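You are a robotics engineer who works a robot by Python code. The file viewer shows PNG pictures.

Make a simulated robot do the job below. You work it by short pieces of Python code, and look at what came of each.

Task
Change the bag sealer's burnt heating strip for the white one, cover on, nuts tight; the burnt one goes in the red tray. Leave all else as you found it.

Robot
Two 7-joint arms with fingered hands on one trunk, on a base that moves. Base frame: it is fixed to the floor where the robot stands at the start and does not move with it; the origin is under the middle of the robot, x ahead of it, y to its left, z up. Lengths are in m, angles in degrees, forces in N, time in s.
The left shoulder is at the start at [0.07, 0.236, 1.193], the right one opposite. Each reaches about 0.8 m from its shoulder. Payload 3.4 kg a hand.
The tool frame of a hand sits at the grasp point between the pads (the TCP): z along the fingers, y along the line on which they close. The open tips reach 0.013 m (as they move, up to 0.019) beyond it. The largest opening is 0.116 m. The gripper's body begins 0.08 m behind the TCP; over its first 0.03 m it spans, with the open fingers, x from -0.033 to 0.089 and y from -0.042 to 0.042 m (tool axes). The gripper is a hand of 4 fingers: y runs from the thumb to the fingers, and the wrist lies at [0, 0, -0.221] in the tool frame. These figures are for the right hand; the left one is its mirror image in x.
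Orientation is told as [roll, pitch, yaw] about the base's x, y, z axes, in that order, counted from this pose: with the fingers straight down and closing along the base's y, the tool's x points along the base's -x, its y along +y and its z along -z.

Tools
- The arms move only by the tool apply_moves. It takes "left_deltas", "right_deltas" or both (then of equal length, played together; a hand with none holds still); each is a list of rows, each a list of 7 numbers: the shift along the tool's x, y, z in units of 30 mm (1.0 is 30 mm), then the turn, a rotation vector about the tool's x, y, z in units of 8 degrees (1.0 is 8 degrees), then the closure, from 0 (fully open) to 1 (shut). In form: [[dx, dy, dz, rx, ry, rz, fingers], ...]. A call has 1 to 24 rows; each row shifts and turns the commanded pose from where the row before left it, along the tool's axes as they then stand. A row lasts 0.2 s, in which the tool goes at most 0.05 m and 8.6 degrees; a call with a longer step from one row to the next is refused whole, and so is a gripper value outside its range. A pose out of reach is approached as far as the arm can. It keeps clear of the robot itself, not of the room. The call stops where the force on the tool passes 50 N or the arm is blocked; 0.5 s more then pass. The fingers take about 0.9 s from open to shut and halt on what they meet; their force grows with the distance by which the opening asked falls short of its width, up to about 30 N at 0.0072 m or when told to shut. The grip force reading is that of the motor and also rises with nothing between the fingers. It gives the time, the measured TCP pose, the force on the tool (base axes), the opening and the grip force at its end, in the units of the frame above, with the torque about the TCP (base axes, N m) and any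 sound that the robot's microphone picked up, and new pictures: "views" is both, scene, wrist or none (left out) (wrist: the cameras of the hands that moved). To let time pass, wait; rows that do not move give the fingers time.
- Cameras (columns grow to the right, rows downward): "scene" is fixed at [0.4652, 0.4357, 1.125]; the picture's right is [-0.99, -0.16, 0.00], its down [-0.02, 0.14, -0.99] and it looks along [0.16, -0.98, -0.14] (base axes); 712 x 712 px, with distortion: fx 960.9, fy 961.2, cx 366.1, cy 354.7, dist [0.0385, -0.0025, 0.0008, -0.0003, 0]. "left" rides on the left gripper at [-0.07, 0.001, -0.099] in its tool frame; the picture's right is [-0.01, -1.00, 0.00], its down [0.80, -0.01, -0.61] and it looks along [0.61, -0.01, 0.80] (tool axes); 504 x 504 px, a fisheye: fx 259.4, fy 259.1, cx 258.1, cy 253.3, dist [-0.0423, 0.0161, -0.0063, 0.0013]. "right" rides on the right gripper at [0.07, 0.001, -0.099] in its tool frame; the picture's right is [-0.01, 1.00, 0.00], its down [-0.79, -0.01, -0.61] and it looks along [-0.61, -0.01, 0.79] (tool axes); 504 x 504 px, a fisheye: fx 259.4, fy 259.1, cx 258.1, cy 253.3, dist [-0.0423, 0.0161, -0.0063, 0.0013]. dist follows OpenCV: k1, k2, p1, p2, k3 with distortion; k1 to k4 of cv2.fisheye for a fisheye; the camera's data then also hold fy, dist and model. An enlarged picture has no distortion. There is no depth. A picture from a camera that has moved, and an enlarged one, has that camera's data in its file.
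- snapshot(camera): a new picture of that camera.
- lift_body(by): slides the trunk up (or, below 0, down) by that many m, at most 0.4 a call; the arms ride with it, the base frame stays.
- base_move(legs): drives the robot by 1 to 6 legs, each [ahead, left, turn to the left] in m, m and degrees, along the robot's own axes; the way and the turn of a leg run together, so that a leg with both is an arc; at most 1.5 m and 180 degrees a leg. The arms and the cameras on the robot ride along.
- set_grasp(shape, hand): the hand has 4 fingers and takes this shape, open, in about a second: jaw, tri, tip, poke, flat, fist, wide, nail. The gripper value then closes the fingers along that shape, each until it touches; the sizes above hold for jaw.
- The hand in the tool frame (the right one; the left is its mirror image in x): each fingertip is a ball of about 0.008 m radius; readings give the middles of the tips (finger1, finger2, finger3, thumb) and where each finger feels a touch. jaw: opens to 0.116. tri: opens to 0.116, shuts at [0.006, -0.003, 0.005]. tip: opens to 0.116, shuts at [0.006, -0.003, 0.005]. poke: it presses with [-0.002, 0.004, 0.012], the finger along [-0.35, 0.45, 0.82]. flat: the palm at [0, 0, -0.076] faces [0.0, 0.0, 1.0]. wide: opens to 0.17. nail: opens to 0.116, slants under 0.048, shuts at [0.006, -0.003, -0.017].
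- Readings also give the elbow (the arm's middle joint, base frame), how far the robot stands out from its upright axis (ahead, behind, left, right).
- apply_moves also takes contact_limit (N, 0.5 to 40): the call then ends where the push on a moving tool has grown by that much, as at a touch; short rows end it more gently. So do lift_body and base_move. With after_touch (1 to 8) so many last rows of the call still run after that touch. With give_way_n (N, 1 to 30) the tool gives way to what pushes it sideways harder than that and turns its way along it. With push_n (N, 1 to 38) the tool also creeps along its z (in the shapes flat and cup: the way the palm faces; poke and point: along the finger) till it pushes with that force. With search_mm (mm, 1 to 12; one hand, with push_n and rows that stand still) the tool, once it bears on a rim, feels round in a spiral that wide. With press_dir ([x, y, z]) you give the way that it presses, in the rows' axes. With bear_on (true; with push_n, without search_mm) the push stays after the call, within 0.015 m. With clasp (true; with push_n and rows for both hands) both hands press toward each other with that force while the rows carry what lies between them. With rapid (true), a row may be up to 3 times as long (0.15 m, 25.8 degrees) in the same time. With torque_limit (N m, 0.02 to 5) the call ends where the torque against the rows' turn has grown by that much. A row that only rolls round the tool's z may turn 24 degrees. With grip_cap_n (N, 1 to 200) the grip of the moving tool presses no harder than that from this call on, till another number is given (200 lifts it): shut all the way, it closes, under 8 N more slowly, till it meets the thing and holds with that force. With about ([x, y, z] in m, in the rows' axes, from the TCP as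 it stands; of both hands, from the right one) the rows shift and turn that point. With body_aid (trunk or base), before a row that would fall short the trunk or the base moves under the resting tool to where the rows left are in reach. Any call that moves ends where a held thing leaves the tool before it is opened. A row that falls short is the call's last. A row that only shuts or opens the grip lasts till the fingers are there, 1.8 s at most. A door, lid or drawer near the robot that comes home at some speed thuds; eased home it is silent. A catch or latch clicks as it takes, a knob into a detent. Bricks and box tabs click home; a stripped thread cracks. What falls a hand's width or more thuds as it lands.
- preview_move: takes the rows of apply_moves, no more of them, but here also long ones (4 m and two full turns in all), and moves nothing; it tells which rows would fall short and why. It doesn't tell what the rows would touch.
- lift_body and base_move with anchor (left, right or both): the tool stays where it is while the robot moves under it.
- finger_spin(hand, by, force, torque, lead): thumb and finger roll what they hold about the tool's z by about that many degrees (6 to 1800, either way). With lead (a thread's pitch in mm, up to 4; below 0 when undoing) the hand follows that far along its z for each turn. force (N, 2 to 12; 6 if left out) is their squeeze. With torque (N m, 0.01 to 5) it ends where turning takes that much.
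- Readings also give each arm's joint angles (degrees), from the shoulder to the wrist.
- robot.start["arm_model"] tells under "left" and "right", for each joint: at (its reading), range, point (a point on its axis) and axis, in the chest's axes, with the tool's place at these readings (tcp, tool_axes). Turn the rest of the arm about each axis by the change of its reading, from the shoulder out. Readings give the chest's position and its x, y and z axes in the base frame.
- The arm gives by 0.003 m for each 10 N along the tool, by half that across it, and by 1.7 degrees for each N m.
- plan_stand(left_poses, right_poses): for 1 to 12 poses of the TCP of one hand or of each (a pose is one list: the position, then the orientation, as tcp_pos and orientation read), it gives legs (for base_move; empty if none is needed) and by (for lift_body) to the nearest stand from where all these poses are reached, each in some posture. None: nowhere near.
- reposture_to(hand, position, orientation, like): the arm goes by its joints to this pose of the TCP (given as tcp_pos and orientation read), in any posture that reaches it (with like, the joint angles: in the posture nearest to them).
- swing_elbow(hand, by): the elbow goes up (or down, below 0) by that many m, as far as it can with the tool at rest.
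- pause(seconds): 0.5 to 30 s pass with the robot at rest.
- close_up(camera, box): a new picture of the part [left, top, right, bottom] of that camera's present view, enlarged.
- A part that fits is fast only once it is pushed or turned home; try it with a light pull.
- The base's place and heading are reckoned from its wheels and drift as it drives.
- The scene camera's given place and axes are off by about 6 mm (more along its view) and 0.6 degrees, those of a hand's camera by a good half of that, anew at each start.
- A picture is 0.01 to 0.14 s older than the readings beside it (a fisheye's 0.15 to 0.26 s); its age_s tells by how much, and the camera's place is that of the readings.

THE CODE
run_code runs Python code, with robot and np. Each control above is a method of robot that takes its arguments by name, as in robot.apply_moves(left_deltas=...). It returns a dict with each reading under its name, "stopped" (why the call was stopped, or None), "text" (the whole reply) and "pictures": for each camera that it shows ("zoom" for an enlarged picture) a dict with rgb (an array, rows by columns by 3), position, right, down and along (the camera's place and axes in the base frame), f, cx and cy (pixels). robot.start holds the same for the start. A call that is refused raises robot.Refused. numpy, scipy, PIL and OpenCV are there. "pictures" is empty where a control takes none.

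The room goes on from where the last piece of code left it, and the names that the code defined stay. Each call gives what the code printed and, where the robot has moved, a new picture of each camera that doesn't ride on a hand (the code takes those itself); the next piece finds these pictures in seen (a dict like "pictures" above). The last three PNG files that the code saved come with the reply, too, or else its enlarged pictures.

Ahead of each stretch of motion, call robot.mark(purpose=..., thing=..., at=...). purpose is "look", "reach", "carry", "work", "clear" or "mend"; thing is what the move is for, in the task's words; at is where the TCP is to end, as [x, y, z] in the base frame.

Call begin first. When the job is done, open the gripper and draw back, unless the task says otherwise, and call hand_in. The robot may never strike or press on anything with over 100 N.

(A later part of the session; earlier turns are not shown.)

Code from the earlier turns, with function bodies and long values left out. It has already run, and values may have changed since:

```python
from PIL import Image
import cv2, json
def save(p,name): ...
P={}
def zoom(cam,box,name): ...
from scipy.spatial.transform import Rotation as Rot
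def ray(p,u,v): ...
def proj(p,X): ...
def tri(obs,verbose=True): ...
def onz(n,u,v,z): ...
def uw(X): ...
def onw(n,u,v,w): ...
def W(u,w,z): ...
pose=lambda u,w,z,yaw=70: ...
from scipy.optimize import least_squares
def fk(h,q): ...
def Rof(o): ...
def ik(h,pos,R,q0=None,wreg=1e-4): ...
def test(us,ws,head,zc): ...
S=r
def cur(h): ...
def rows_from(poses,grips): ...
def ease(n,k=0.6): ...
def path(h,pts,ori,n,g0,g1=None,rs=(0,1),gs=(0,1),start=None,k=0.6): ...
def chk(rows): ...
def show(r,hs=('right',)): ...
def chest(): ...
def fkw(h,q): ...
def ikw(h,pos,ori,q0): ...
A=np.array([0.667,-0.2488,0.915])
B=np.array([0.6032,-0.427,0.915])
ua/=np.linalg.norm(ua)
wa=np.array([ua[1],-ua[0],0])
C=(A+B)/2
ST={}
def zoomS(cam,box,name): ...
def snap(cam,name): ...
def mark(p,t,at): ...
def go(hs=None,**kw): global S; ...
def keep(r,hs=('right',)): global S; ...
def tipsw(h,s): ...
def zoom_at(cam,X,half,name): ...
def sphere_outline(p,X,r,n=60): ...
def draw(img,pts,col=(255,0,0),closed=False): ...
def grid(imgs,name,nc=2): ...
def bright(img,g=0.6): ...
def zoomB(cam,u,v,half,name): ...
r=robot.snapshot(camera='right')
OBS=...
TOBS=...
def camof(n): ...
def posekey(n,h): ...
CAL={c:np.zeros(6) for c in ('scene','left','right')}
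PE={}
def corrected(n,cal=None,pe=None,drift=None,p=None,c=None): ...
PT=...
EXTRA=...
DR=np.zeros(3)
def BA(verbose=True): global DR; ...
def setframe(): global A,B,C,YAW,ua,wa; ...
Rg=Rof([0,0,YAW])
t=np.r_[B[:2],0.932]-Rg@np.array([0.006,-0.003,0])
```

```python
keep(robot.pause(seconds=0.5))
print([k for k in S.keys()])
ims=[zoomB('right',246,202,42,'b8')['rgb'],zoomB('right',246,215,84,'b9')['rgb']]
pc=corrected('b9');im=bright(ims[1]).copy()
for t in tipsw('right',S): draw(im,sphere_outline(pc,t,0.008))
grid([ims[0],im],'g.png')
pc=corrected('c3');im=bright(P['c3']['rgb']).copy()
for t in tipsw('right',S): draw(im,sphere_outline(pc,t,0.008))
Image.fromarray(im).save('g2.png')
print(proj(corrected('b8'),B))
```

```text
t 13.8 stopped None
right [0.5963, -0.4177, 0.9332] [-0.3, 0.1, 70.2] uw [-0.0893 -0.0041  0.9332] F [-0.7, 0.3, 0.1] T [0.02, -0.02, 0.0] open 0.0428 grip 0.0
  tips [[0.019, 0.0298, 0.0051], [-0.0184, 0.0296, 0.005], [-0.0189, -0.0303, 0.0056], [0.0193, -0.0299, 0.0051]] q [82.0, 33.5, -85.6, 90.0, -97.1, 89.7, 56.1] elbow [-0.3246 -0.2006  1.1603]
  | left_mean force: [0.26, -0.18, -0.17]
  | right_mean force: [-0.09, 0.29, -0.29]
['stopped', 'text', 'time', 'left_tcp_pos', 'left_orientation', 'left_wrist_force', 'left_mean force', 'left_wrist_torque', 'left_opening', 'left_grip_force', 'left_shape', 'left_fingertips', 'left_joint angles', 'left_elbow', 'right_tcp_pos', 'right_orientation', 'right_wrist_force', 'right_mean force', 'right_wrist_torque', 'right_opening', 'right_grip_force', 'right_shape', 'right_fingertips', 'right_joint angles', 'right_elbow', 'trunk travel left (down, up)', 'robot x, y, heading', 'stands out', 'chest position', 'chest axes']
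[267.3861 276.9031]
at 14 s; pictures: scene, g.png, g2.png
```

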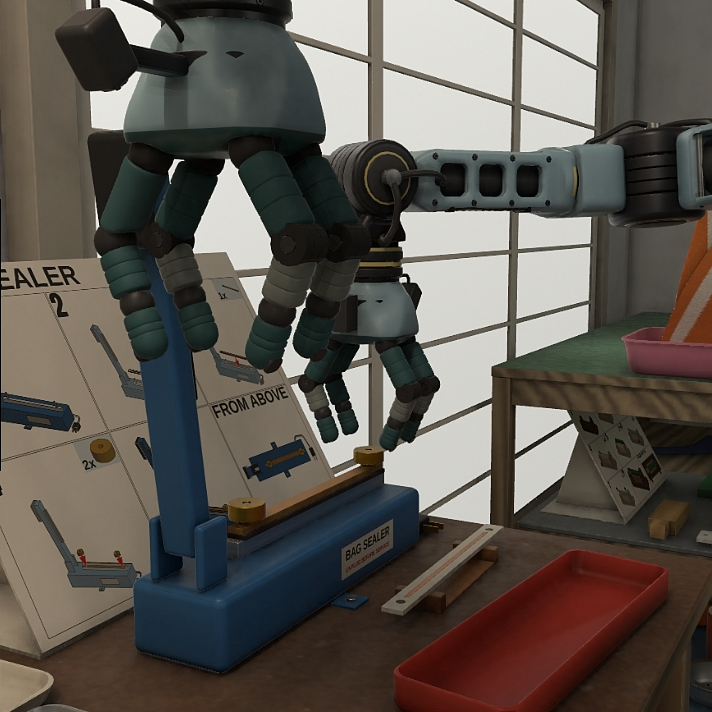

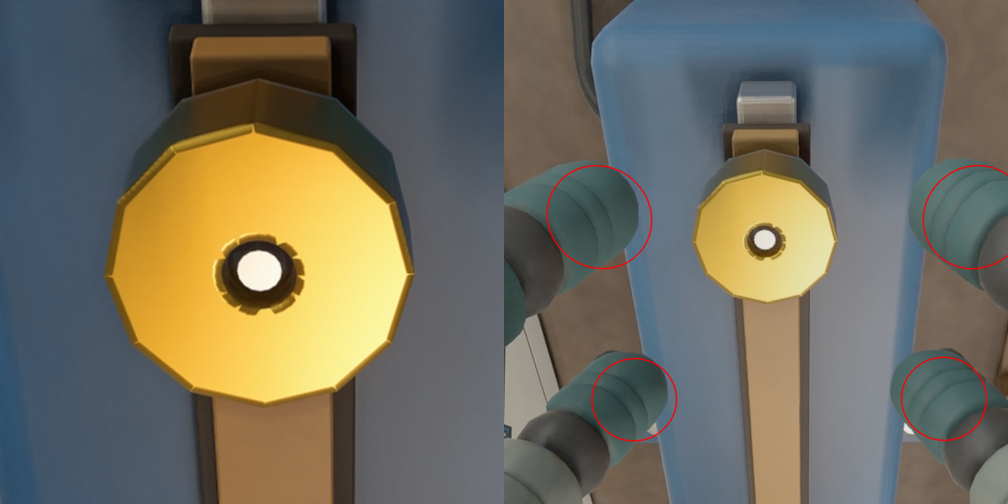

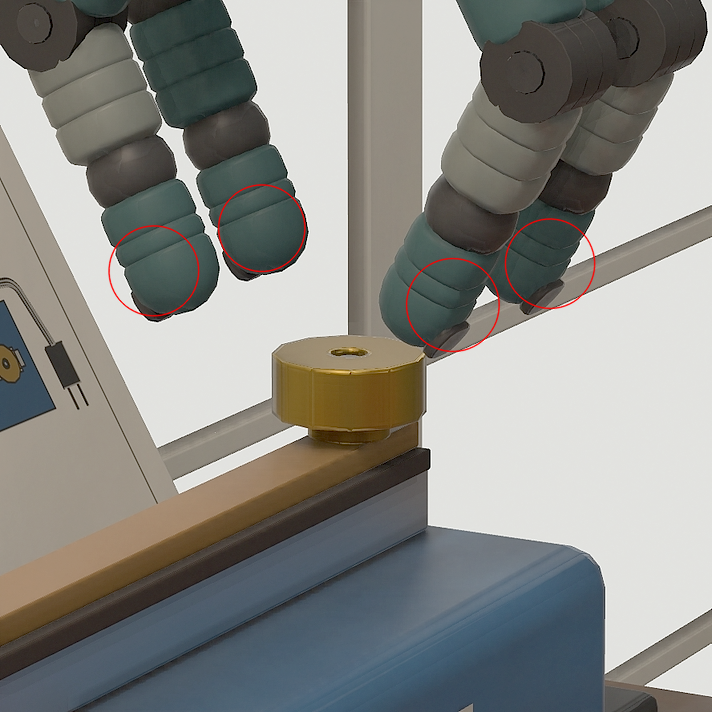

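```python
def Mof(p): 
    M=np.array([p['right'],p['down'],p['along']]).T;u_,_,v_=np.linalg.svd(M);return u_@v_
TN={}
for h,ns in (('left',['left0','left1','l2']),('right',['right0','right1','r2','r3'])):
    TN[h]=(np.mean([Rof(ST[n][h+'_orientation']).T@(P[n]['position']-np.array(ST[n][h+'_tcp_pos'])) for n in ns],0),Rot.from_matrix([Rof(ST[n][h+'_orientation']).T@Mof(P[n]) for n in ns]).mean().as_matrix())
def toolprior(n,h):
    s=ST[n];p1=np.array(s[h+'_tcp_pos']);R1=Rof(s[h+'_orientation'])
    if camof(n)!=h:
        k=posekey(n,h);m=[x for x in P if x in ST and posekey(x,h)==k and camof(x)==h]
        if not m: return p1,R1
        n=m[0]
    R2=Mof(P[n])@TN[h][1].T;p2=P[n]['position']-R2@TN[h][0]
    return (p1+p2)/2,Rot.from_matrix([R1,R2]).mean().as_matrix()
_tp={}
def toolpose(n,h,pe=None):
    k=posekey(n,h)
    if k not in _tp: _tp[k]=toolprior(n,h)
    p,R=_tp[k];e=(PE if pe is None else pe).get(k)
    return (p,R) if e is None else (p+e[:3],Rot.from_rotvec(e[3:]).as_matrix()@R)
def camtool(h,cal=None):
    x=(CAL if cal is None else cal)[h];t,M=TN[h];return t+M@x[:3],M@Rot.from_rotvec(x[3:]).as_matrix()
def intool(n,cal=None):
    p=dict(P[n]);t,M=camtool(camof(n),cal);p['position']=t;p['right'],p['down'],p['along']=M.T;return p
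def corrected(n,cal=None,pe=None,drift=None):
    cal=CAL if cal is None else cal;p=dict(P[n]);c=camof(n)
    if c=='scene':
        x=cal[c];M=Mof(p);pos=np.array(p['position'])+M@x[:3];M=M@Rot.from_rotvec(x[3:]).as_matrix()
    else:
        tp,R=toolpose(n,c,pe);t,M=camtool(c,cal);pos=tp+R@t;M=R@M
        if ST[n]['time']==0:
            drift=DR if drift is None else drift
            Rz=Rot.from_rotvec([0,0,drift[2]]).as_matrix();pos=Rz@pos+[drift[0],drift[1],0];M=Rz@M
    p['position']=pos;p['right'],p['down'],p['along']=M.T;return p
from scipy.ndimage import map_coordinates, gaussian_filter
def edges(n,c,r,angs,win=0.3):
    im=gaussian_filter(np.log(P[n]['rgb'].astype(float)+8),(1,1,0));out=[]
    for a in np.radians(angs):
        rr=np.arange(r*(1-win),r*(1+win),0.25);xs=c[0]+rr*np.cos(a);ys=c[1]+rr*np.sin(a)
        v=np.array([map_coordinates(im[...,k],[ys,xs],order=1) for k in range(3)]);g=np.linalg.norm(np.gradient(v,axis=1),axis=0);i=g.argmax();out.append((xs[i],ys[i]))
    return out
EOBS=[]
def add_e(n,h,i,c,r,angs,win=0.25):
    for u,v in edges(n,c,r,angs,win): EOBS.append((n,h,i,u,v))
add_e('b9','right',3,(86,210),49,range(-90,31,20));add_e('b9','right',0,(456,210),49,range(150,271,20))
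add_e('b9','right',2,(122,391),41,range(-90,31,20));add_e('b9','right',1,(428,390),41,range(150,271,20))
add_e('tleft0','left',0,(256,264),98,range(-90,31,20),.15);add_e('tleft3','left',3,(240,264),97,range(150,271,20),.15)
add_e('tleft1','left',1,(260,246),84,range(-70,31,20),.12);add_e('tleft2','left',2,(240,238),84,range(150,251,20),.12)
ims=[]
for n in ['b9','tleft0','tleft3','tleft1','tleft2','b8']:
    im=bright(P[n]['rgb']).copy()
    for o in EOBS:
        if o[0]==n: cv2.circle(im,(int(round(o[3])),int(round(o[4]))),2,(255,0,0),-1)
    ims.append(im)
grid(ims,'g.png',3)
```

```text
at 14 s; pictures: g.png
```

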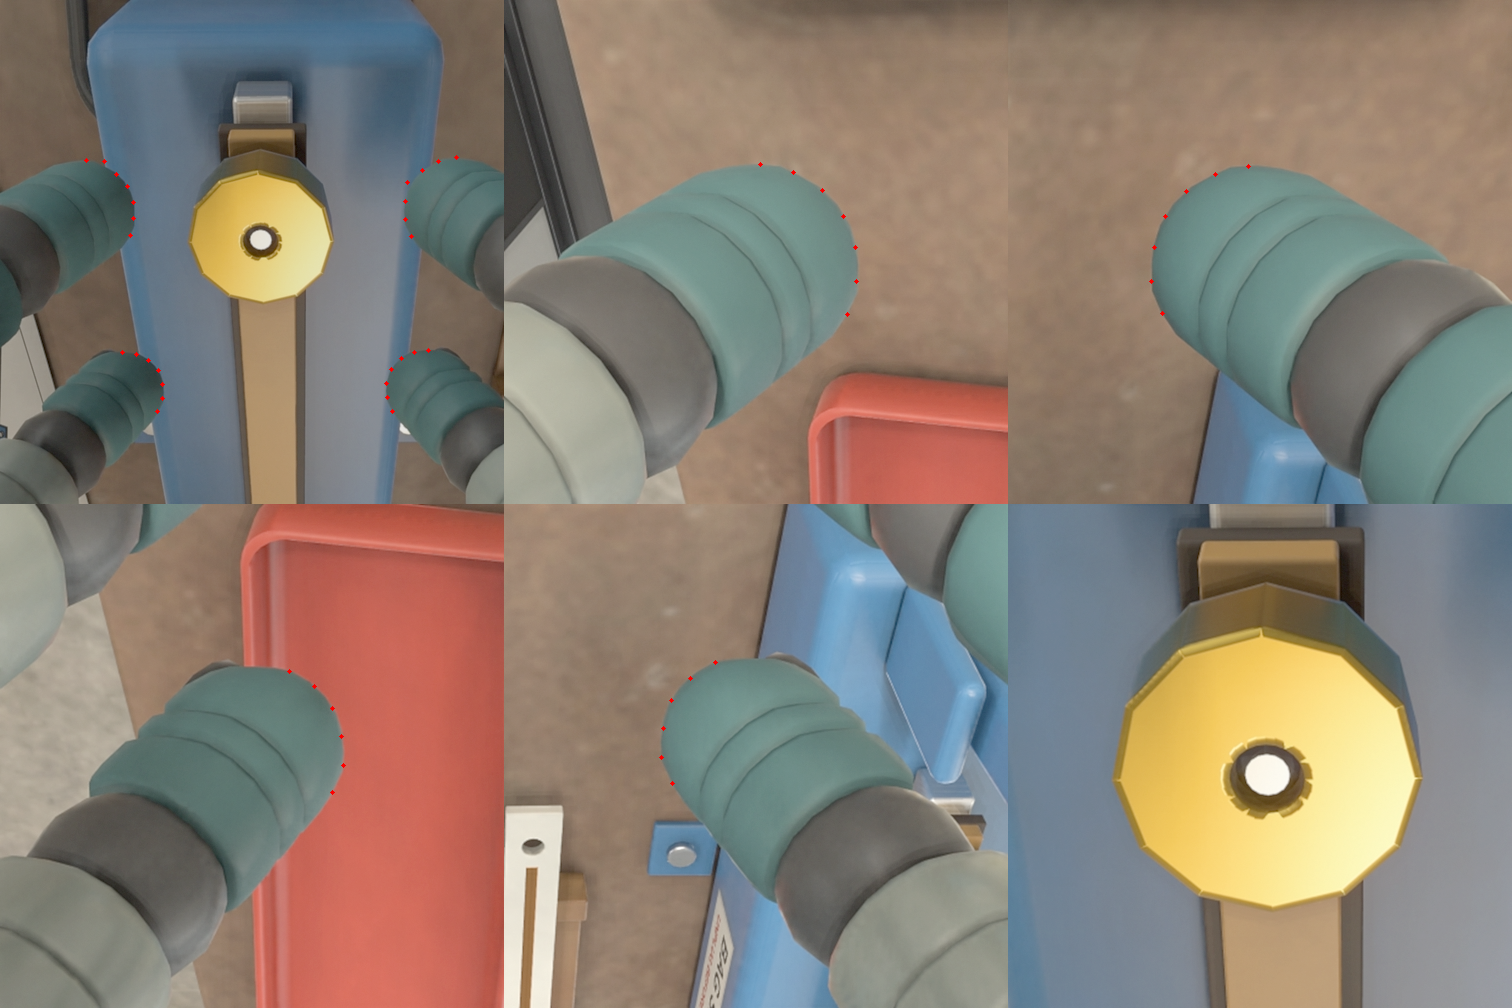

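```python
TOBS=[o for o in TOBS if camof(o[0])=='scene']
OBS+=[('b8','B',259,274,2)]
PE={};RE=[0.008]
def symtips(s,h):
    t=np.array(s[h+'_fingertips']);x=np.sign(t[:,0])*0.019;y=np.sign(t[:,1])*np.abs(t[:,1]).mean();return np.c_[x,y,np.full(4,0.005)]
def BA(verbose=True):
    global DR
    names=sorted({o[1] for o in OBS});keys=sorted({posekey(o[0],camof(o[0])) for o in OBS if camof(o[0])!='scene'}|{posekey(o[0],o[1]) for o in TOBS})
    cams=['scene','left','right']
    def unpack(x):
        cal={c:x[6*i:6*i+6] for i,c in enumerate(cams)};i=18;dr=x[i:i+3];i+=3
        pt={n:x[i+3*j:i+3*j+3] for j,n in enumerate(names)};i+=3*len(names)
        pe={k:x[i+6*j:i+6*j+6] for j,k in enumerate(keys)}
        return cal,dr,pt,pe,x[-1]
    pics=sorted({o[0] for o in OBS+TOBS})
    def f(x,det=False):
        cal,dr,pt,pe,re=unpack(x);cp={n:corrected(n,cal,pe,dr) for n in pics};r=[]
        for n,k,u,v,s in OBS:
            e=(proj(cp[n],pt[k])-[u,v]);r+=list(e/s)
            if det and np.abs(e/s).max()>2: print('res',n,k,e)
        for n,h,i,u,v,s in TOBS:
            tp,R=toolpose(n,h,pe);e=(proj(cp[n],tp+R@symtips(ST[n],h)[i])-[u,v]);r+=list(e/s)
            if det and np.abs(e/s).max()>2: print('res',n,h,i,e)
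        ct={n:(intool(n,cal),symtips(ST[n],camof(n))) for n in {o[0] for o in EOBS}};ee=[]
        for n,h,i,u,v in EOBS:
            o,d=ray(ct[n][0],u,v);ee.append((np.linalg.norm(np.cross(ct[n][1][i]-o,d))-re))
        r+=list(np.array(ee)/0.0005)
        if det: print('edge rms',np.std(ee))
        r+=list(cal['scene']/np.r_[.005,.005,.009,[np.radians(.5)]*3])
        for c in cams[1:]: r+=list(cal[c]/np.r_[.003,.003,.004,[np.radians(.35)]*3])
        r+=list(dr/[.005,.005,np.radians(.5)])
        for e in pe.values(): r+=list(e/np.r_[[.0006]*3,[np.radians(.1)]*3])
        r.append((re-0.008)/0.0005)
        for g in EXTRA: r+=list(g(pt))
        return np.array(r)
    x0=np.r_[np.concatenate([CAL[c] for c in cams]),DR,np.concatenate([PT[n] for n in names]),np.concatenate([PE.get(k,np.zeros(6)) for k in keys]),RE[0]]
    s=least_squares(f,x0,x_scale=0.001,method='lm');f(s.x,True)
    cal,DR,pt,pe,RE[0]=unpack(s.x);CAL.update(cal);PT.update(pt);PE.update(pe)
    sd=np.sqrt(np.diag(np.linalg.inv(s.jac.T@s.jac)));sc,_,sp,_,_=unpack(sd)
    if verbose:
        print('chi2',2*s.cost,len(s.fun)-len(s.x),'re',RE)
        for c in cams: print(c,CAL[c][:3]*1000,np.degrees(CAL[c][3:]),'sd',(sc[c][:3]*1000).round(1))
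        print('drift',DR)
        for n in names: print(n,PT[n],uw(PT[n]),'sd',(sp[n]*1000).round(1))
BA();setframe()
tp,R=toolpose('b8','right');print(tp,S['right_tcp_pos'],'nut in tool',R.T@(B-tp))
```

```text
edge rms 0.000248024735210575
chi2 33.366027199956974 116 re [np.float64(0.007779558696564479)]
scene [0.0974 3.9839 8.3048] [-0.1109  0.2378  0.0472] sd [2.  1.9 2.2]
left [-0.8625  0.6726  4.5529] [-0.3351  0.0482  0.0019] sd [0.3 0.3 0.6]
right [4.2849 2.1933 3.7267] [-0.158  -0.1485 -0.1795] sd [0.4 0.4 0.6]
drift [-0.0011 -0.0003 -0.0012]
A [ 0.6619 -0.2444  0.9113] [ 0.096  -0.0006  0.9113] sd [0.5 0.6 0.6]
B [ 0.5977 -0.4241  0.9111] [-0.0948 -0.0007  0.9111] sd [0.4 0.4 0.6]
h1 [ 0.5475 -0.2554  0.8368] [ 0.0472 -0.1046  0.8368] sd [0.5 0.6 0.8]
h2 [ 0.487  -0.4364  0.8368] [-0.1436 -0.1008  0.8368] sd [0.6 0.6 0.8]
s1 [ 0.5907 -0.2883  0.8244] [ 0.0307 -0.0529  0.8244] sd [0.6 0.7 0.8]
s2 [ 0.6897 -0.3241  0.8245] [0.0303 0.0524 0.8245] sd [0.8 0.8 0.9]
yaw 70.33396400269332
[ 0.5969 -0.4186  0.9328] [0.5963, -0.4177, 0.9332] nut in tool [ 0.0048 -0.0025  0.0217]
at 14 s; pictures: none, as the robot has not moved
```

```python
def rel(d,n,g0,g1=None,rot=(0,0,0),lead=0.0,k=0.6):
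    # shift d (m, tool axes) in n rows; sideways part is finished first when lead>0
    s=ease(n,k);d=np.array(d,float);g1=g0 if g1 is None else g1
    sx=np.clip(s/(1-lead),0,1) if lead>=0 else np.clip((s+lead)/(1+lead),0,1)
    poses=[(np.array([d[0]*a,d[1]*a,d[2]*b]),Rot.from_rotvec(np.radians(rot)*a).as_matrix()) for a,b in zip(sx,s)]
    return rows_from(poses,[g0+(g1-g0)*(i+1)/n for i in range(n)])
def here(h,d): p,R=cur(h);return p+R@np.array(d)
d=[-0.0142,-0.0025,0.0217]
mark('reach','far nut',here('right',d))
go(right_deltas=rel(d,6,0.62,lead=0.45),contact_limit=6)
snap('right','r4');zoomS('scene',[320,400,420,500],'c4');zoomS('right',[180,130,320,270],'b10')
```

```text
t 15.5 stopped None
right [0.6048, -0.4063, 0.9123] [-0.3, 0.1, 70.2] uw [-0.0763  0.0007  0.9123] F [0.7, 0.5, -0.3] T [-0.01, -0.02, 0.01] open 0.0428 grip 0.0
  tips [[0.019, 0.0298, 0.0051], [-0.0184, 0.0296, 0.005], [-0.0189, -0.0303, 0.0056], [0.0193, -0.0299, 0.0051]] q [80.2, 30.5, -86.8, 87.4, -98.8, 87.7, 56.7] elbow [-0.3139 -0.1955  1.1492]
  | right joints allow a turn about the tool's z of: [120.0, -220.0]
at 15 s; pictures: scene, r4.png, c4.png, b10.png
```

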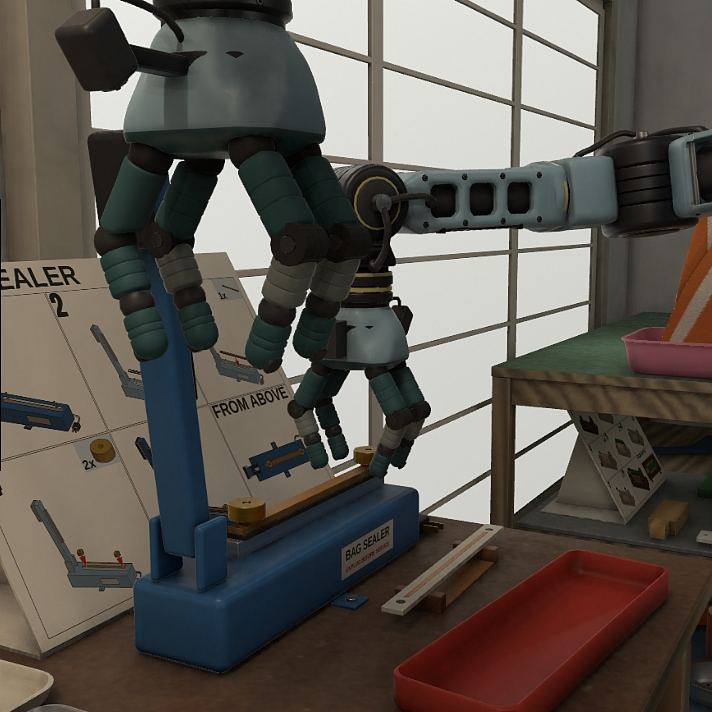

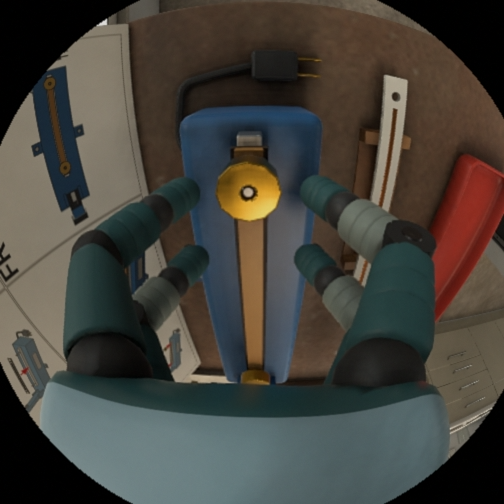

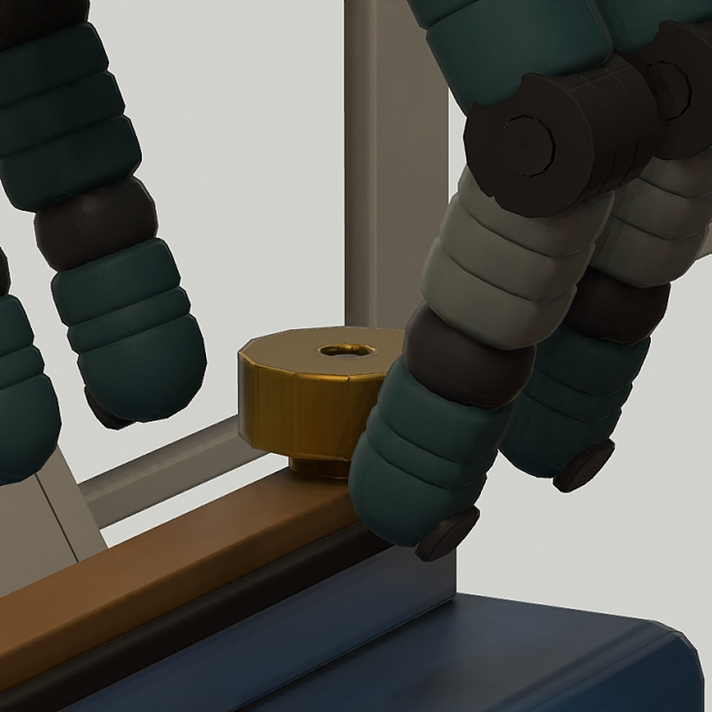

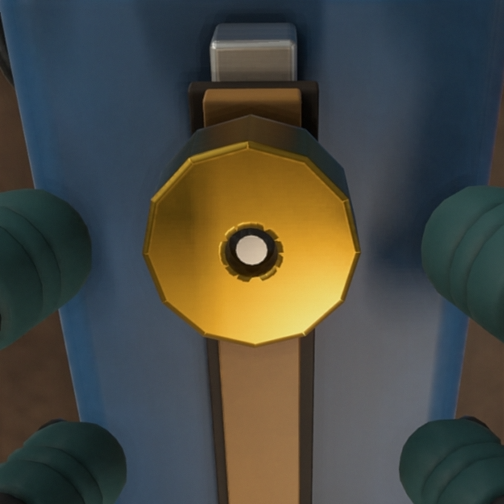

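```python
def toolpt(n,u,v,z):
    o,d=ray(intool(n),u,v);return o+d*(z-o[2])/d[2]
print(toolpt('b10',251,252,0.0),toolpt('b10',143,252,0.0),toolpt('b10',360,252,0.0))
mark('work','far nut',S['right_tcp_pos'])
r=keep(robot.finger_spin(hand='right',by=-100,force=10))
snap('right','r5');zoomS('scene',[320,400,420,500],'c5');zoomS('right',[180,130,320,270],'b11')
```

```text
[ 0.0204 -0.0003  0.    ] [ 0.0205 -0.0141  0.    ] [0.0203 0.0136 0.    ]
t 46.3 stopped None
right [0.6012, -0.4113, 0.9108] [1.2, -0.5, 170.9] uw [-0.0822 -0.001   0.9108] F [0.0, -0.6, 0.1] T [0.0, -0.05, -0.03] open 0.0468 grip 0.1
  tips [[0.0196, 0.0315, 0.0052], [-0.019, 0.0309, 0.0047], [-0.0182, -0.0307, 0.0049], [0.0182, -0.0309, 0.0052]] q [80.6, 30.5, -86.9, 87.0, -98.6, 89.0, -44.5] elbow [-0.3158 -0.1948  1.1468]
  | left_mean force: [-0.03, 0.39, 0.02]
  | right_mean force: [-1.73, 0.87, 0.18]
  | fingers rolled: -100.0
  | strokes: 4
at 46 s; pictures: scene, r5.png, c5.png, b11.png
```

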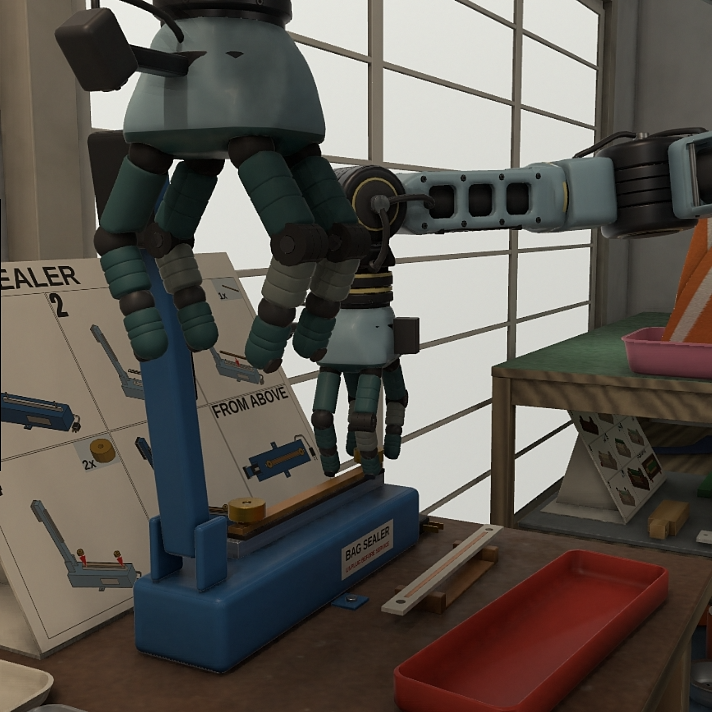

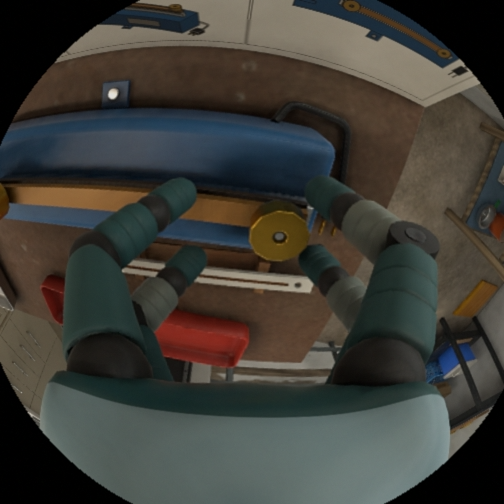

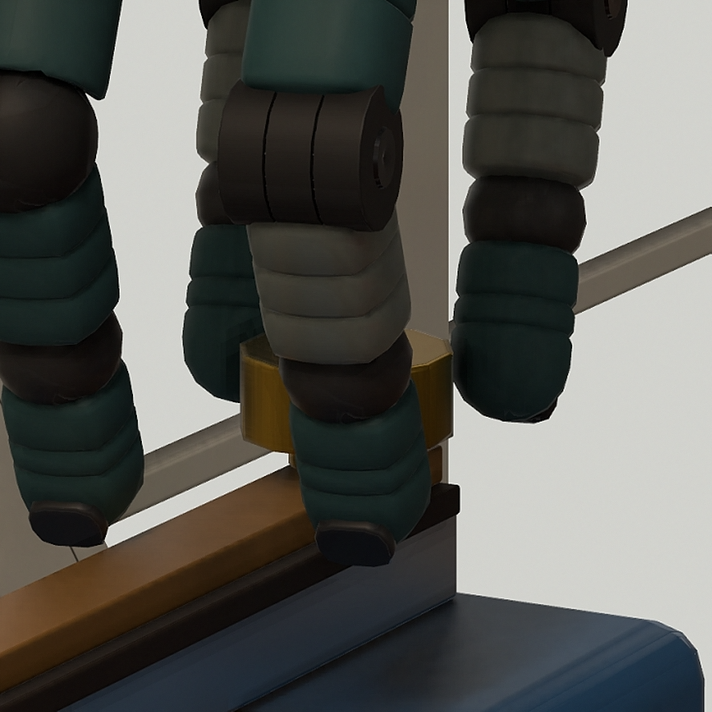

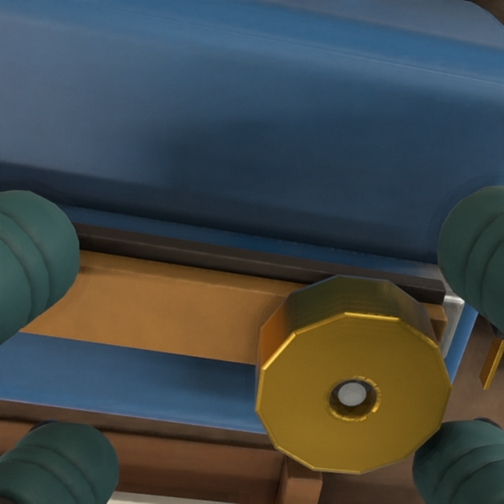

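```python
import time;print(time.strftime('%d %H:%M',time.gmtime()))
def cray(n,u,v): return ray(corrected(n),u,v)
def cz(n,u,v,z): o,d=cray(n,u,v);return o+d*(z-o[2])/d[2]
def cw(n,u,v,w): o,d=cray(n,u,v);return o+d*((w-(o-C)@wa)/(d@wa))
def cu(n,u,v,uu): o,d=cray(n,u,v);return o+d*((uu-(o-C)@ua)/(d@ua))
print('cover corner top/bot',uw(cw('z7',292,436,-0.007)),uw(cw('z7',292,488,-0.007)))
print('strip corner top/bot',uw(cw('z7',317,497,-0.009)),uw(cw('z7',317,540,-0.009)))
print('rail corner',uw(cw('z7',249,558,-0.0065)),uw(cw('z7',249,703,-0.0065)))
print('B end cover',uw(cw('z8',465,337,-0.007)),'strip',uw(cw('z8',485,340,-0.009)),uw(cw('z8',485,376,-0.009)))
print('lever')
for u,v in [(163,130),(172,186),(193,396),(207,510)]: print(uw(cw('scene0',u,v,-0.012)))
for u,v in [(349,2),(367,130),(386,314),(410,548)]: print(uw(cw('z0',u,v,-0.010)))
print('ear',uw(cw('z7',143,335,-0.02)))
print('nut in tool',toolpt('b11',354,397,0.0))
zoomS('scene',[290,310,450,470],'c6')
```

```text
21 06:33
cover corner top/bot [ 0.1105 -0.007   0.8961] [ 0.1106 -0.007   0.8918]
strip corner top/bot [ 0.11   -0.009   0.8911] [ 0.1101 -0.009   0.8875]
rail corner [ 0.116  -0.0065  0.8873] [ 0.1164 -0.0065  0.8751]
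B end cover [-0.109  -0.007   0.8912] strip [-0.1097 -0.009   0.8909] [-0.1097 -0.009   0.8871]
lever
[ 0.1916 -0.012   1.174 ]
[ 0.1848 -0.012   1.1404]
[ 0.1698 -0.012   1.0047]
[ 0.1578 -0.012   0.9241]
Traceback (most recent call last):
  File "code27", line 13, in <module>
    for u,v in [(349,2),(367,130),(386,314),(410,548)]: print(uw(cw('z0',u,v,-0.010)))
                                                                 ~~^^^^^^^^^^^^^^^^^
  File "code27", line 5, in cw
    def cw(n,u,v,w): o,d=cray(n,u,v);return o+d*((w-(o-C)@wa)/(d@wa))
                         ~~~~^^^^^^^
  File "code27", line 3, in cray
    def cray(n,u,v): return ray(corrected(n),u,v)
                                ~~~~~~~~~^^^
  File "code23", line 26, in corrected
    cal=CAL if cal is None else cal;p=dict(P[n]);c=camof(n)
                                           ~^^^
KeyError: 'z0'
at 46 s; pictures: none, as the robot has not moved
```

```python
print('nut in tool',toolpt('b11',354,397,0.0),toolpt('b11',257,405,0.0),toolpt('b11',451,402,0.0))
tp,R=toolpose('b11','right');print(R.T@(B-tp),tp)
OBS+=[('b10','B',251,252,2),('b11','B',354,397,2)]
BA();setframe()
tp,R=toolpose('b11','right');print(R.T@(B-tp),tp,R[:,2])
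tp,R=toolpose('b10','right');print(R.T@(B-tp),tp,R[:,2])
```

```text
nut in tool [-0.0019  0.0138  0.    ] [-0.0033 -0.0002  0.    ] [-0.0029  0.0279  0.    ]
[-0.0029  0.0138 -0.0003] [ 0.6027 -0.4109  0.9105]
edge rms 0.0002462779278245308
chi2 36.07421718331444 120 re [np.float64(0.007760216992230272)]
scene [0.1253 4.2111 7.6172] [-0.1071  0.2228  0.0752] sd [2.  1.9 2.1]
left [-0.8884  0.7737  4.4764] [-0.2929  0.0619 -0.0069] sd [0.3 0.3 0.6]
right [4.4015 2.3058 3.6216] [-0.129  -0.198  -0.2024] sd [0.4 0.4 0.6]
drift [-0.0012 -0.0002 -0.0011]
A [ 0.6622 -0.2444  0.911 ] [0.0955 0.0003 0.911 ] sd [0.5 0.6 0.6]
B [ 0.598  -0.4242  0.9108] [-0.0955  0.0003  0.9108] sd [0.3 0.3 0.5]
h1 [ 0.5477 -0.2555  0.8364] [ 0.0465 -0.1038  0.8364] sd [0.5 0.6 0.7]
h2 [ 0.4872 -0.4366  0.8363] [-0.1444 -0.0998  0.8363] sd [0.5 0.5 0.7]
s1 [ 0.591  -0.2885  0.824 ] [ 0.03  -0.052  0.824] sd [0.5 0.6 0.7]
s2 [ 0.6902 -0.3241  0.824 ] [0.0298 0.0535 0.824 ] sd [0.7 0.8 0.9]
yaw 70.34276609078603
[-0.0023  0.0139  0.0002] [ 0.6024 -0.4109  0.9107] [-0.0122 -0.0187 -0.9998]
[ 0.0197 -0.0003  0.0012] [ 0.6044 -0.4056  0.912 ] [ 0.0049 -0.0027 -1.    ]
at 46 s; pictures: none, as the robot has not moved
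```

```python
def est(h):
    # best estimate of the present tool pose: reading averaged with the camera's place
    n='e%d'%len(P);p=robot.snapshot(camera=h)['pictures'][h];P[n]=p;ST[n]=dict(S);return toolpose(n,h)
t=np.r_[B[:2],0.9120]
mark('mend','far nut',t)
go(right_deltas=path('right',[t],[0,0,171],4,0.6,0.72,start=est('right')))
zoomS('right',[180,160,320,300],'b12');print(toolpose('b12','right')[0],B)
```

```text
t 47.6 stopped None
right [0.598, -0.4254, 0.9131] [0.1, -0.2, 170.9] uw [-0.0966  0.0004  0.9131] F [-1.0, 0.0, 0.6] T [0.01, 0.0, -0.04] open 0.0336 grip 0.0
  tips [[0.0196, 0.0241, 0.0042], [-0.0192, 0.0258, 0.0052], [-0.0193, -0.0238, 0.0039], [0.0179, -0.0233, 0.0041]] q [80.3, 33.5, -86.3, 88.4, -98.2, 88.2, -46.2] elbow [-0.3243 -0.1988  1.1517]
  | right joints allow a turn about the tool's z of: [220.0, -120.0]
[ 0.5996 -0.4254  0.9118] [ 0.598  -0.4242  0.9108]
at 48 s; pictures: scene, b12.png
```

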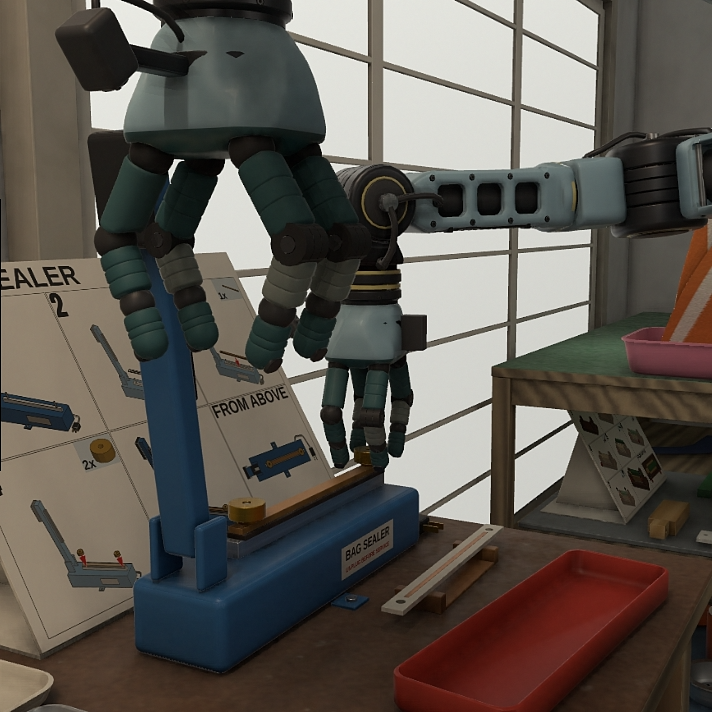

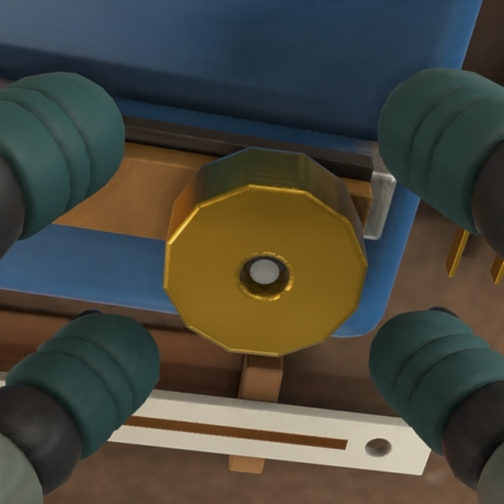

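```python
nb=toolpt('b12',265,276,0.001);print(nb,toolpt('b12',165,285,0.001),toolpt('b12',367,267,0.001))
rows=rel([nb[0],nb[1],0],2,0.72,0.8)+[[0,0,0,0,0,0,1.0]]
go(right_deltas=rows,grip_cap_n=15)
zoomS('right',[180,160,320,300],'b13');zoomS('scene',[290,330,450,490],'c6');zoomS('scene',[320,400,420,500],'c7')
```

```text
[-0.0008  0.0011  0.001 ] [-0.0023 -0.0128  0.001 ] [0.0006 0.0152 0.001 ]
t 50.1 stopped None
right [0.5975, -0.4263, 0.9105] [0.2, -0.2, 170.8] uw [-0.0976  0.0002  0.9105] F [1.9, -0.8, -0.4] T [0.01, 0.06, -0.01] open 0.0043 grip 10.4
  tips [[0.0192, 0.0046, 0.0025], [-0.0191, 0.0052, 0.0029], [-0.019, -0.0073, 0.004], [0.0194, -0.0093, 0.0038]] q [80.3, 33.8, -86.3, 88.8, -98.2, 88.1, -46.1] elbow [-0.3305 -0.2021  1.15  ]
  | right_touch: [[0.0152, -0.0001, 0.0031], -, -, -]
  | right joints allow a turn about the tool's z of: [220.0, -120.0]
at 50 s; pictures: scene, b13.png, c6.png, c7.png
```

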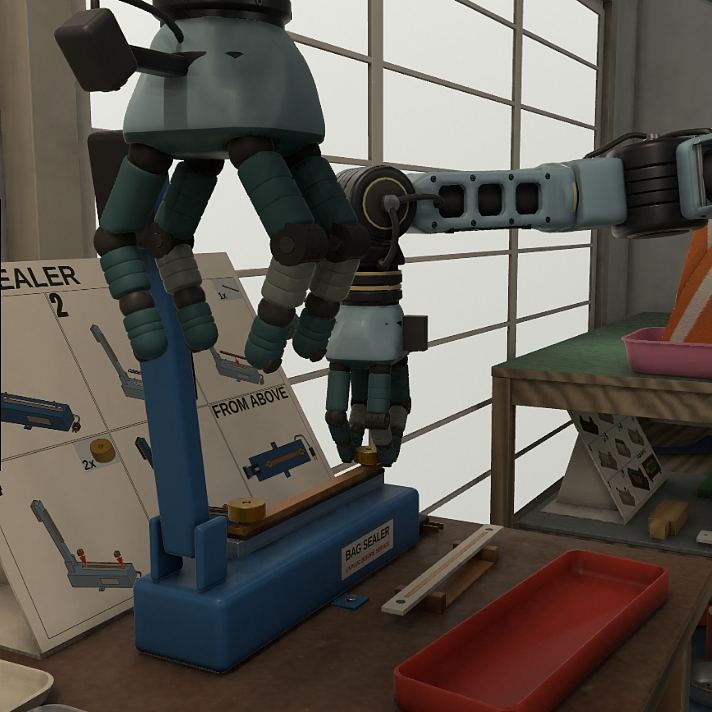

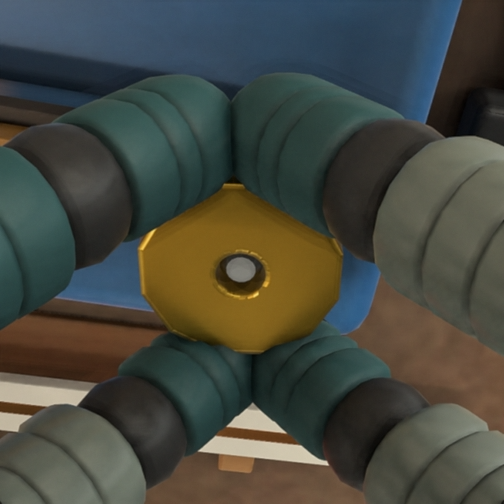

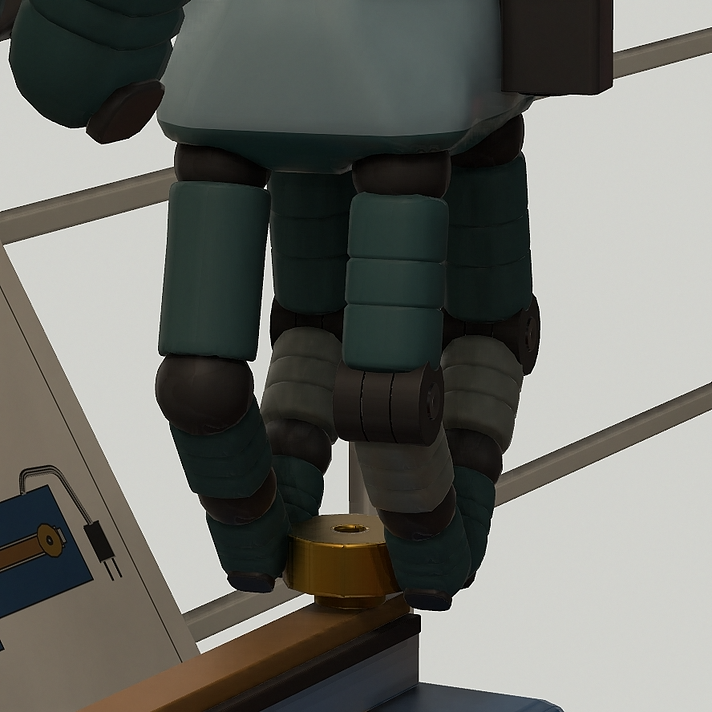

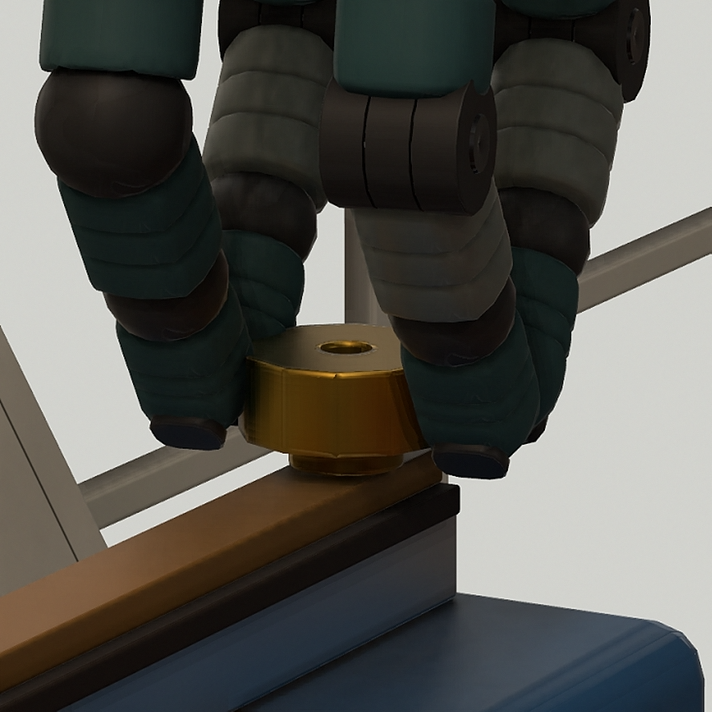

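```python
keep(robot.pause(seconds=0.5))
zoomS('right',[180,160,320,300],'b13')
def roll(deg,g,step=20,dz=0.0):
    n=max(1,int(np.ceil(abs(deg)/step-1e-9)));return [[0,0,dz/n/0.03,0,0,deg/n/8,g] for _ in range(n)]
mark('work','far nut',S['right_tcp_pos'])
go(right_deltas=roll(-100,1.0,12.5),torque_limit=1.0)
zoomS('right',[180,160,320,300],'b14');zoomS('scene',[320,400,420,500],'c8')
```

```text
t 50.6 stopped None
right [0.5978, -0.4267, 0.9104] [0.2, -0.3, 170.8] uw [-0.0979  0.0007  0.9104] F [2.5, -2.1, 0.9] T [-0.01, 0.05, -0.04] open 0.0028 grip 14.3
  tips [[0.0189, 0.0009, 0.0017], [-0.0191, 0.0052, 0.0029], [-0.0194, -0.0055, 0.0046], [0.0195, -0.0061, 0.0027]] q [80.3, 33.8, -86.3, 88.7, -98.2, 88.2, -46.1] elbow [-0.3305 -0.2021  1.15  ]
  | left_mean force: [-0.23, -0.37, 0.28]
  | right_mean force: [1.97, -1.35, 0.12]
  | right_touch: [[0.013, -0.001, 0.0023], -, -, [0.0139, -0.0042, 0.0021]]
t 52.9 stopped None
right [0.598, -0.4242, 0.9136] [0.0, -0.1, -88.8] uw [-0.0954  0.      0.9136] F [6.2, 5.6, 1.1] T [0.0, -0.04, -0.04] open 0.0 grip 14.5
  tips [[0.0186, 0.0029, 0.0042], [-0.0192, 0.0034, 0.004], [-0.0192, -0.0037, 0.0043], [0.0189, -0.004, 0.001]] q [82.2, 34.1, -88.8, 89.1, -96.7, 86.6, -145.9] elbow [-0.3266 -0.2044  1.1585]
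  | right_touch: [[0.0164, -0.0005, 0.0045], -, -, -]
  | right joints allow a turn about the tool's z of: [320.0, -20.0]
at 53 s; pictures: scene, b13.png, b14.png, c8.png
```

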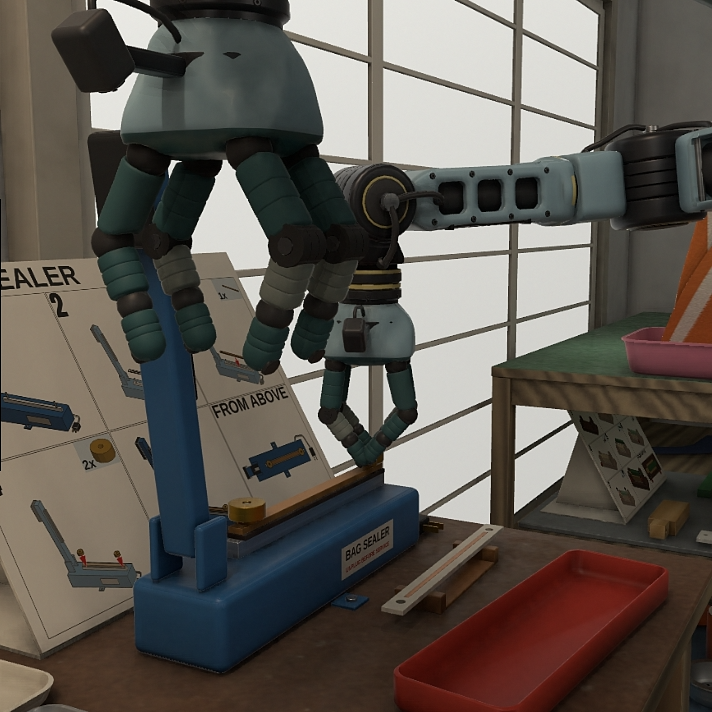

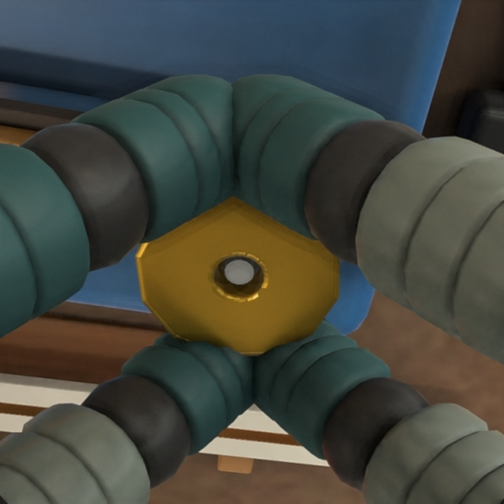

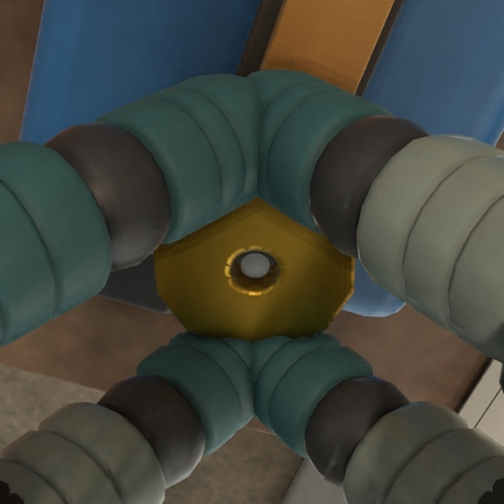

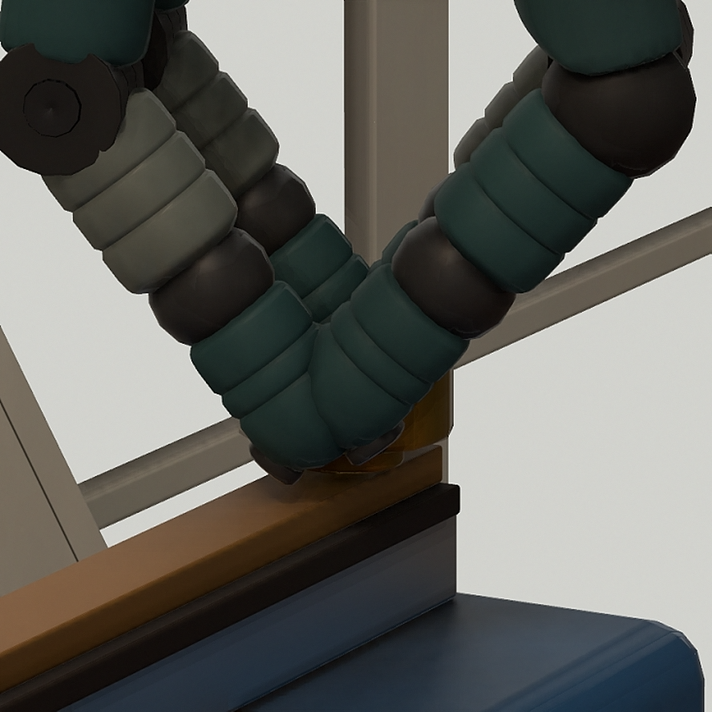

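```python
def projN(p,X):
    d=X-np.array(p['position']);c=np.stack([d@p['right'],d@p['down'],d@p['along']],-1)
    return np.stack([p['cx']+p['f']*c[...,0]/c[...,2],p['cy']+p['f']*c[...,1]/c[...,2]],-1)
def rect(n,cen,half=0.02,N=400,g=0.6):
    # top view in sealer axes: picture right = +u, picture down = +w... 
    s=np.linspace(-half,half,N);U,V=np.meshgrid(s,s);X=cen+U[...,None]*(-ua)+V[...,None]*(-wa)
    uv=projN(corrected(n),X).astype(np.float32);return bright(cv2.remap(P[n]['rgb'],uv[...,0],uv[...,1],cv2.INTER_CUBIC),g)
grid([rect(n,B) for n in ['b10','b11','b12','b13','b14','b8']],'g.png',3)
```

```text
at 53 s; pictures: g.png
```

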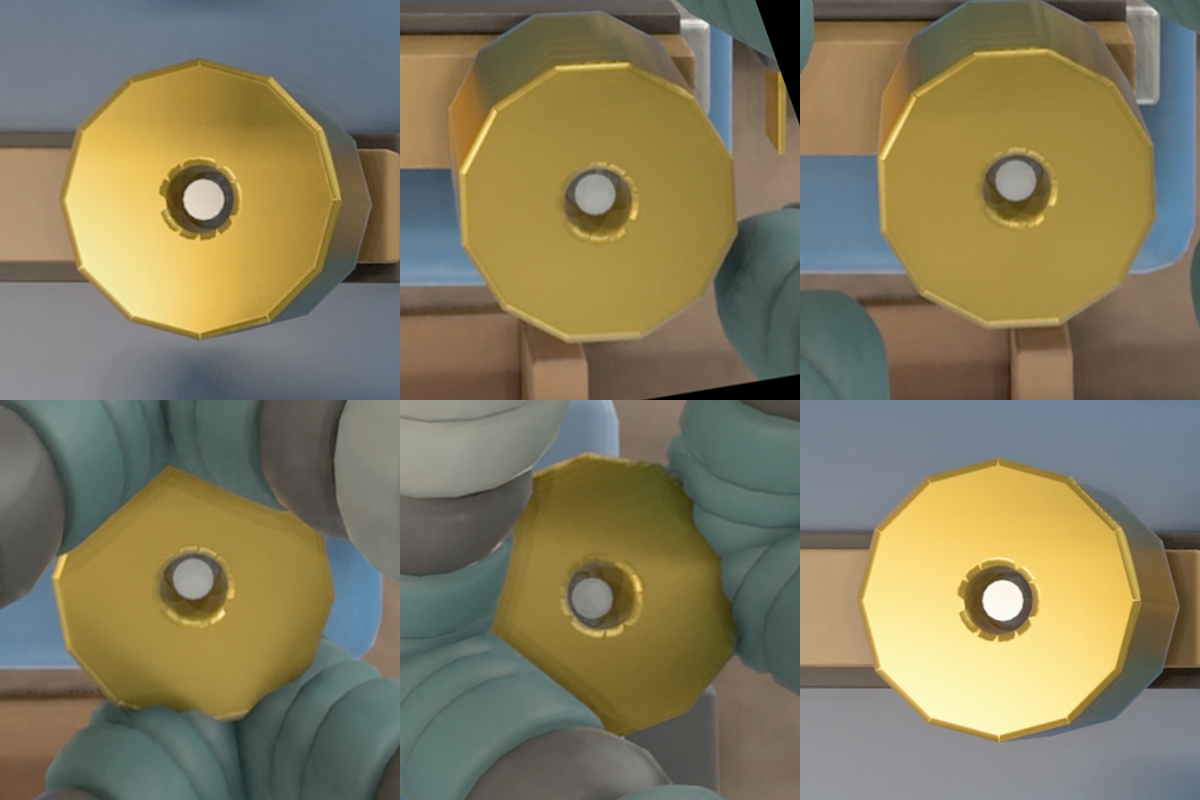

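```python
rows=[[0,0,0,0,0,0,0.8]]+roll(300,0.8,23.9)
go(right_deltas=rows)
zoomS('right',[180,160,320,300],'b15');zoomS('scene',[320,400,420,500],'c9')
grid([rect(n,B) for n in ['b12','b15']],'g.png',2)
```

```text
t 58.3 stopped None
right [0.5975, -0.4269, 0.913] [-0.2, 0.0, -28.9] uw [-0.0981  0.0004  0.913 ] F [-0.2, -0.5, 0.2] T [0.01, -0.03, -0.01] open 0.0244 grip 0.1
  tips [[0.0193, 0.0206, 0.0039], [-0.0187, 0.0203, 0.0045], [-0.0189, -0.0202, 0.004], [0.0182, -0.0206, 0.0048]] q [72.2, 32.8, -75.4, 88.8, -105.2, 94.4, 152.5] elbow [-0.3261 -0.2062  1.1206]
  | right joints allow a turn about the tool's z of: [20.0, -320.0]
at 58 s; pictures: scene, b15.png, c9.png, g.png
```

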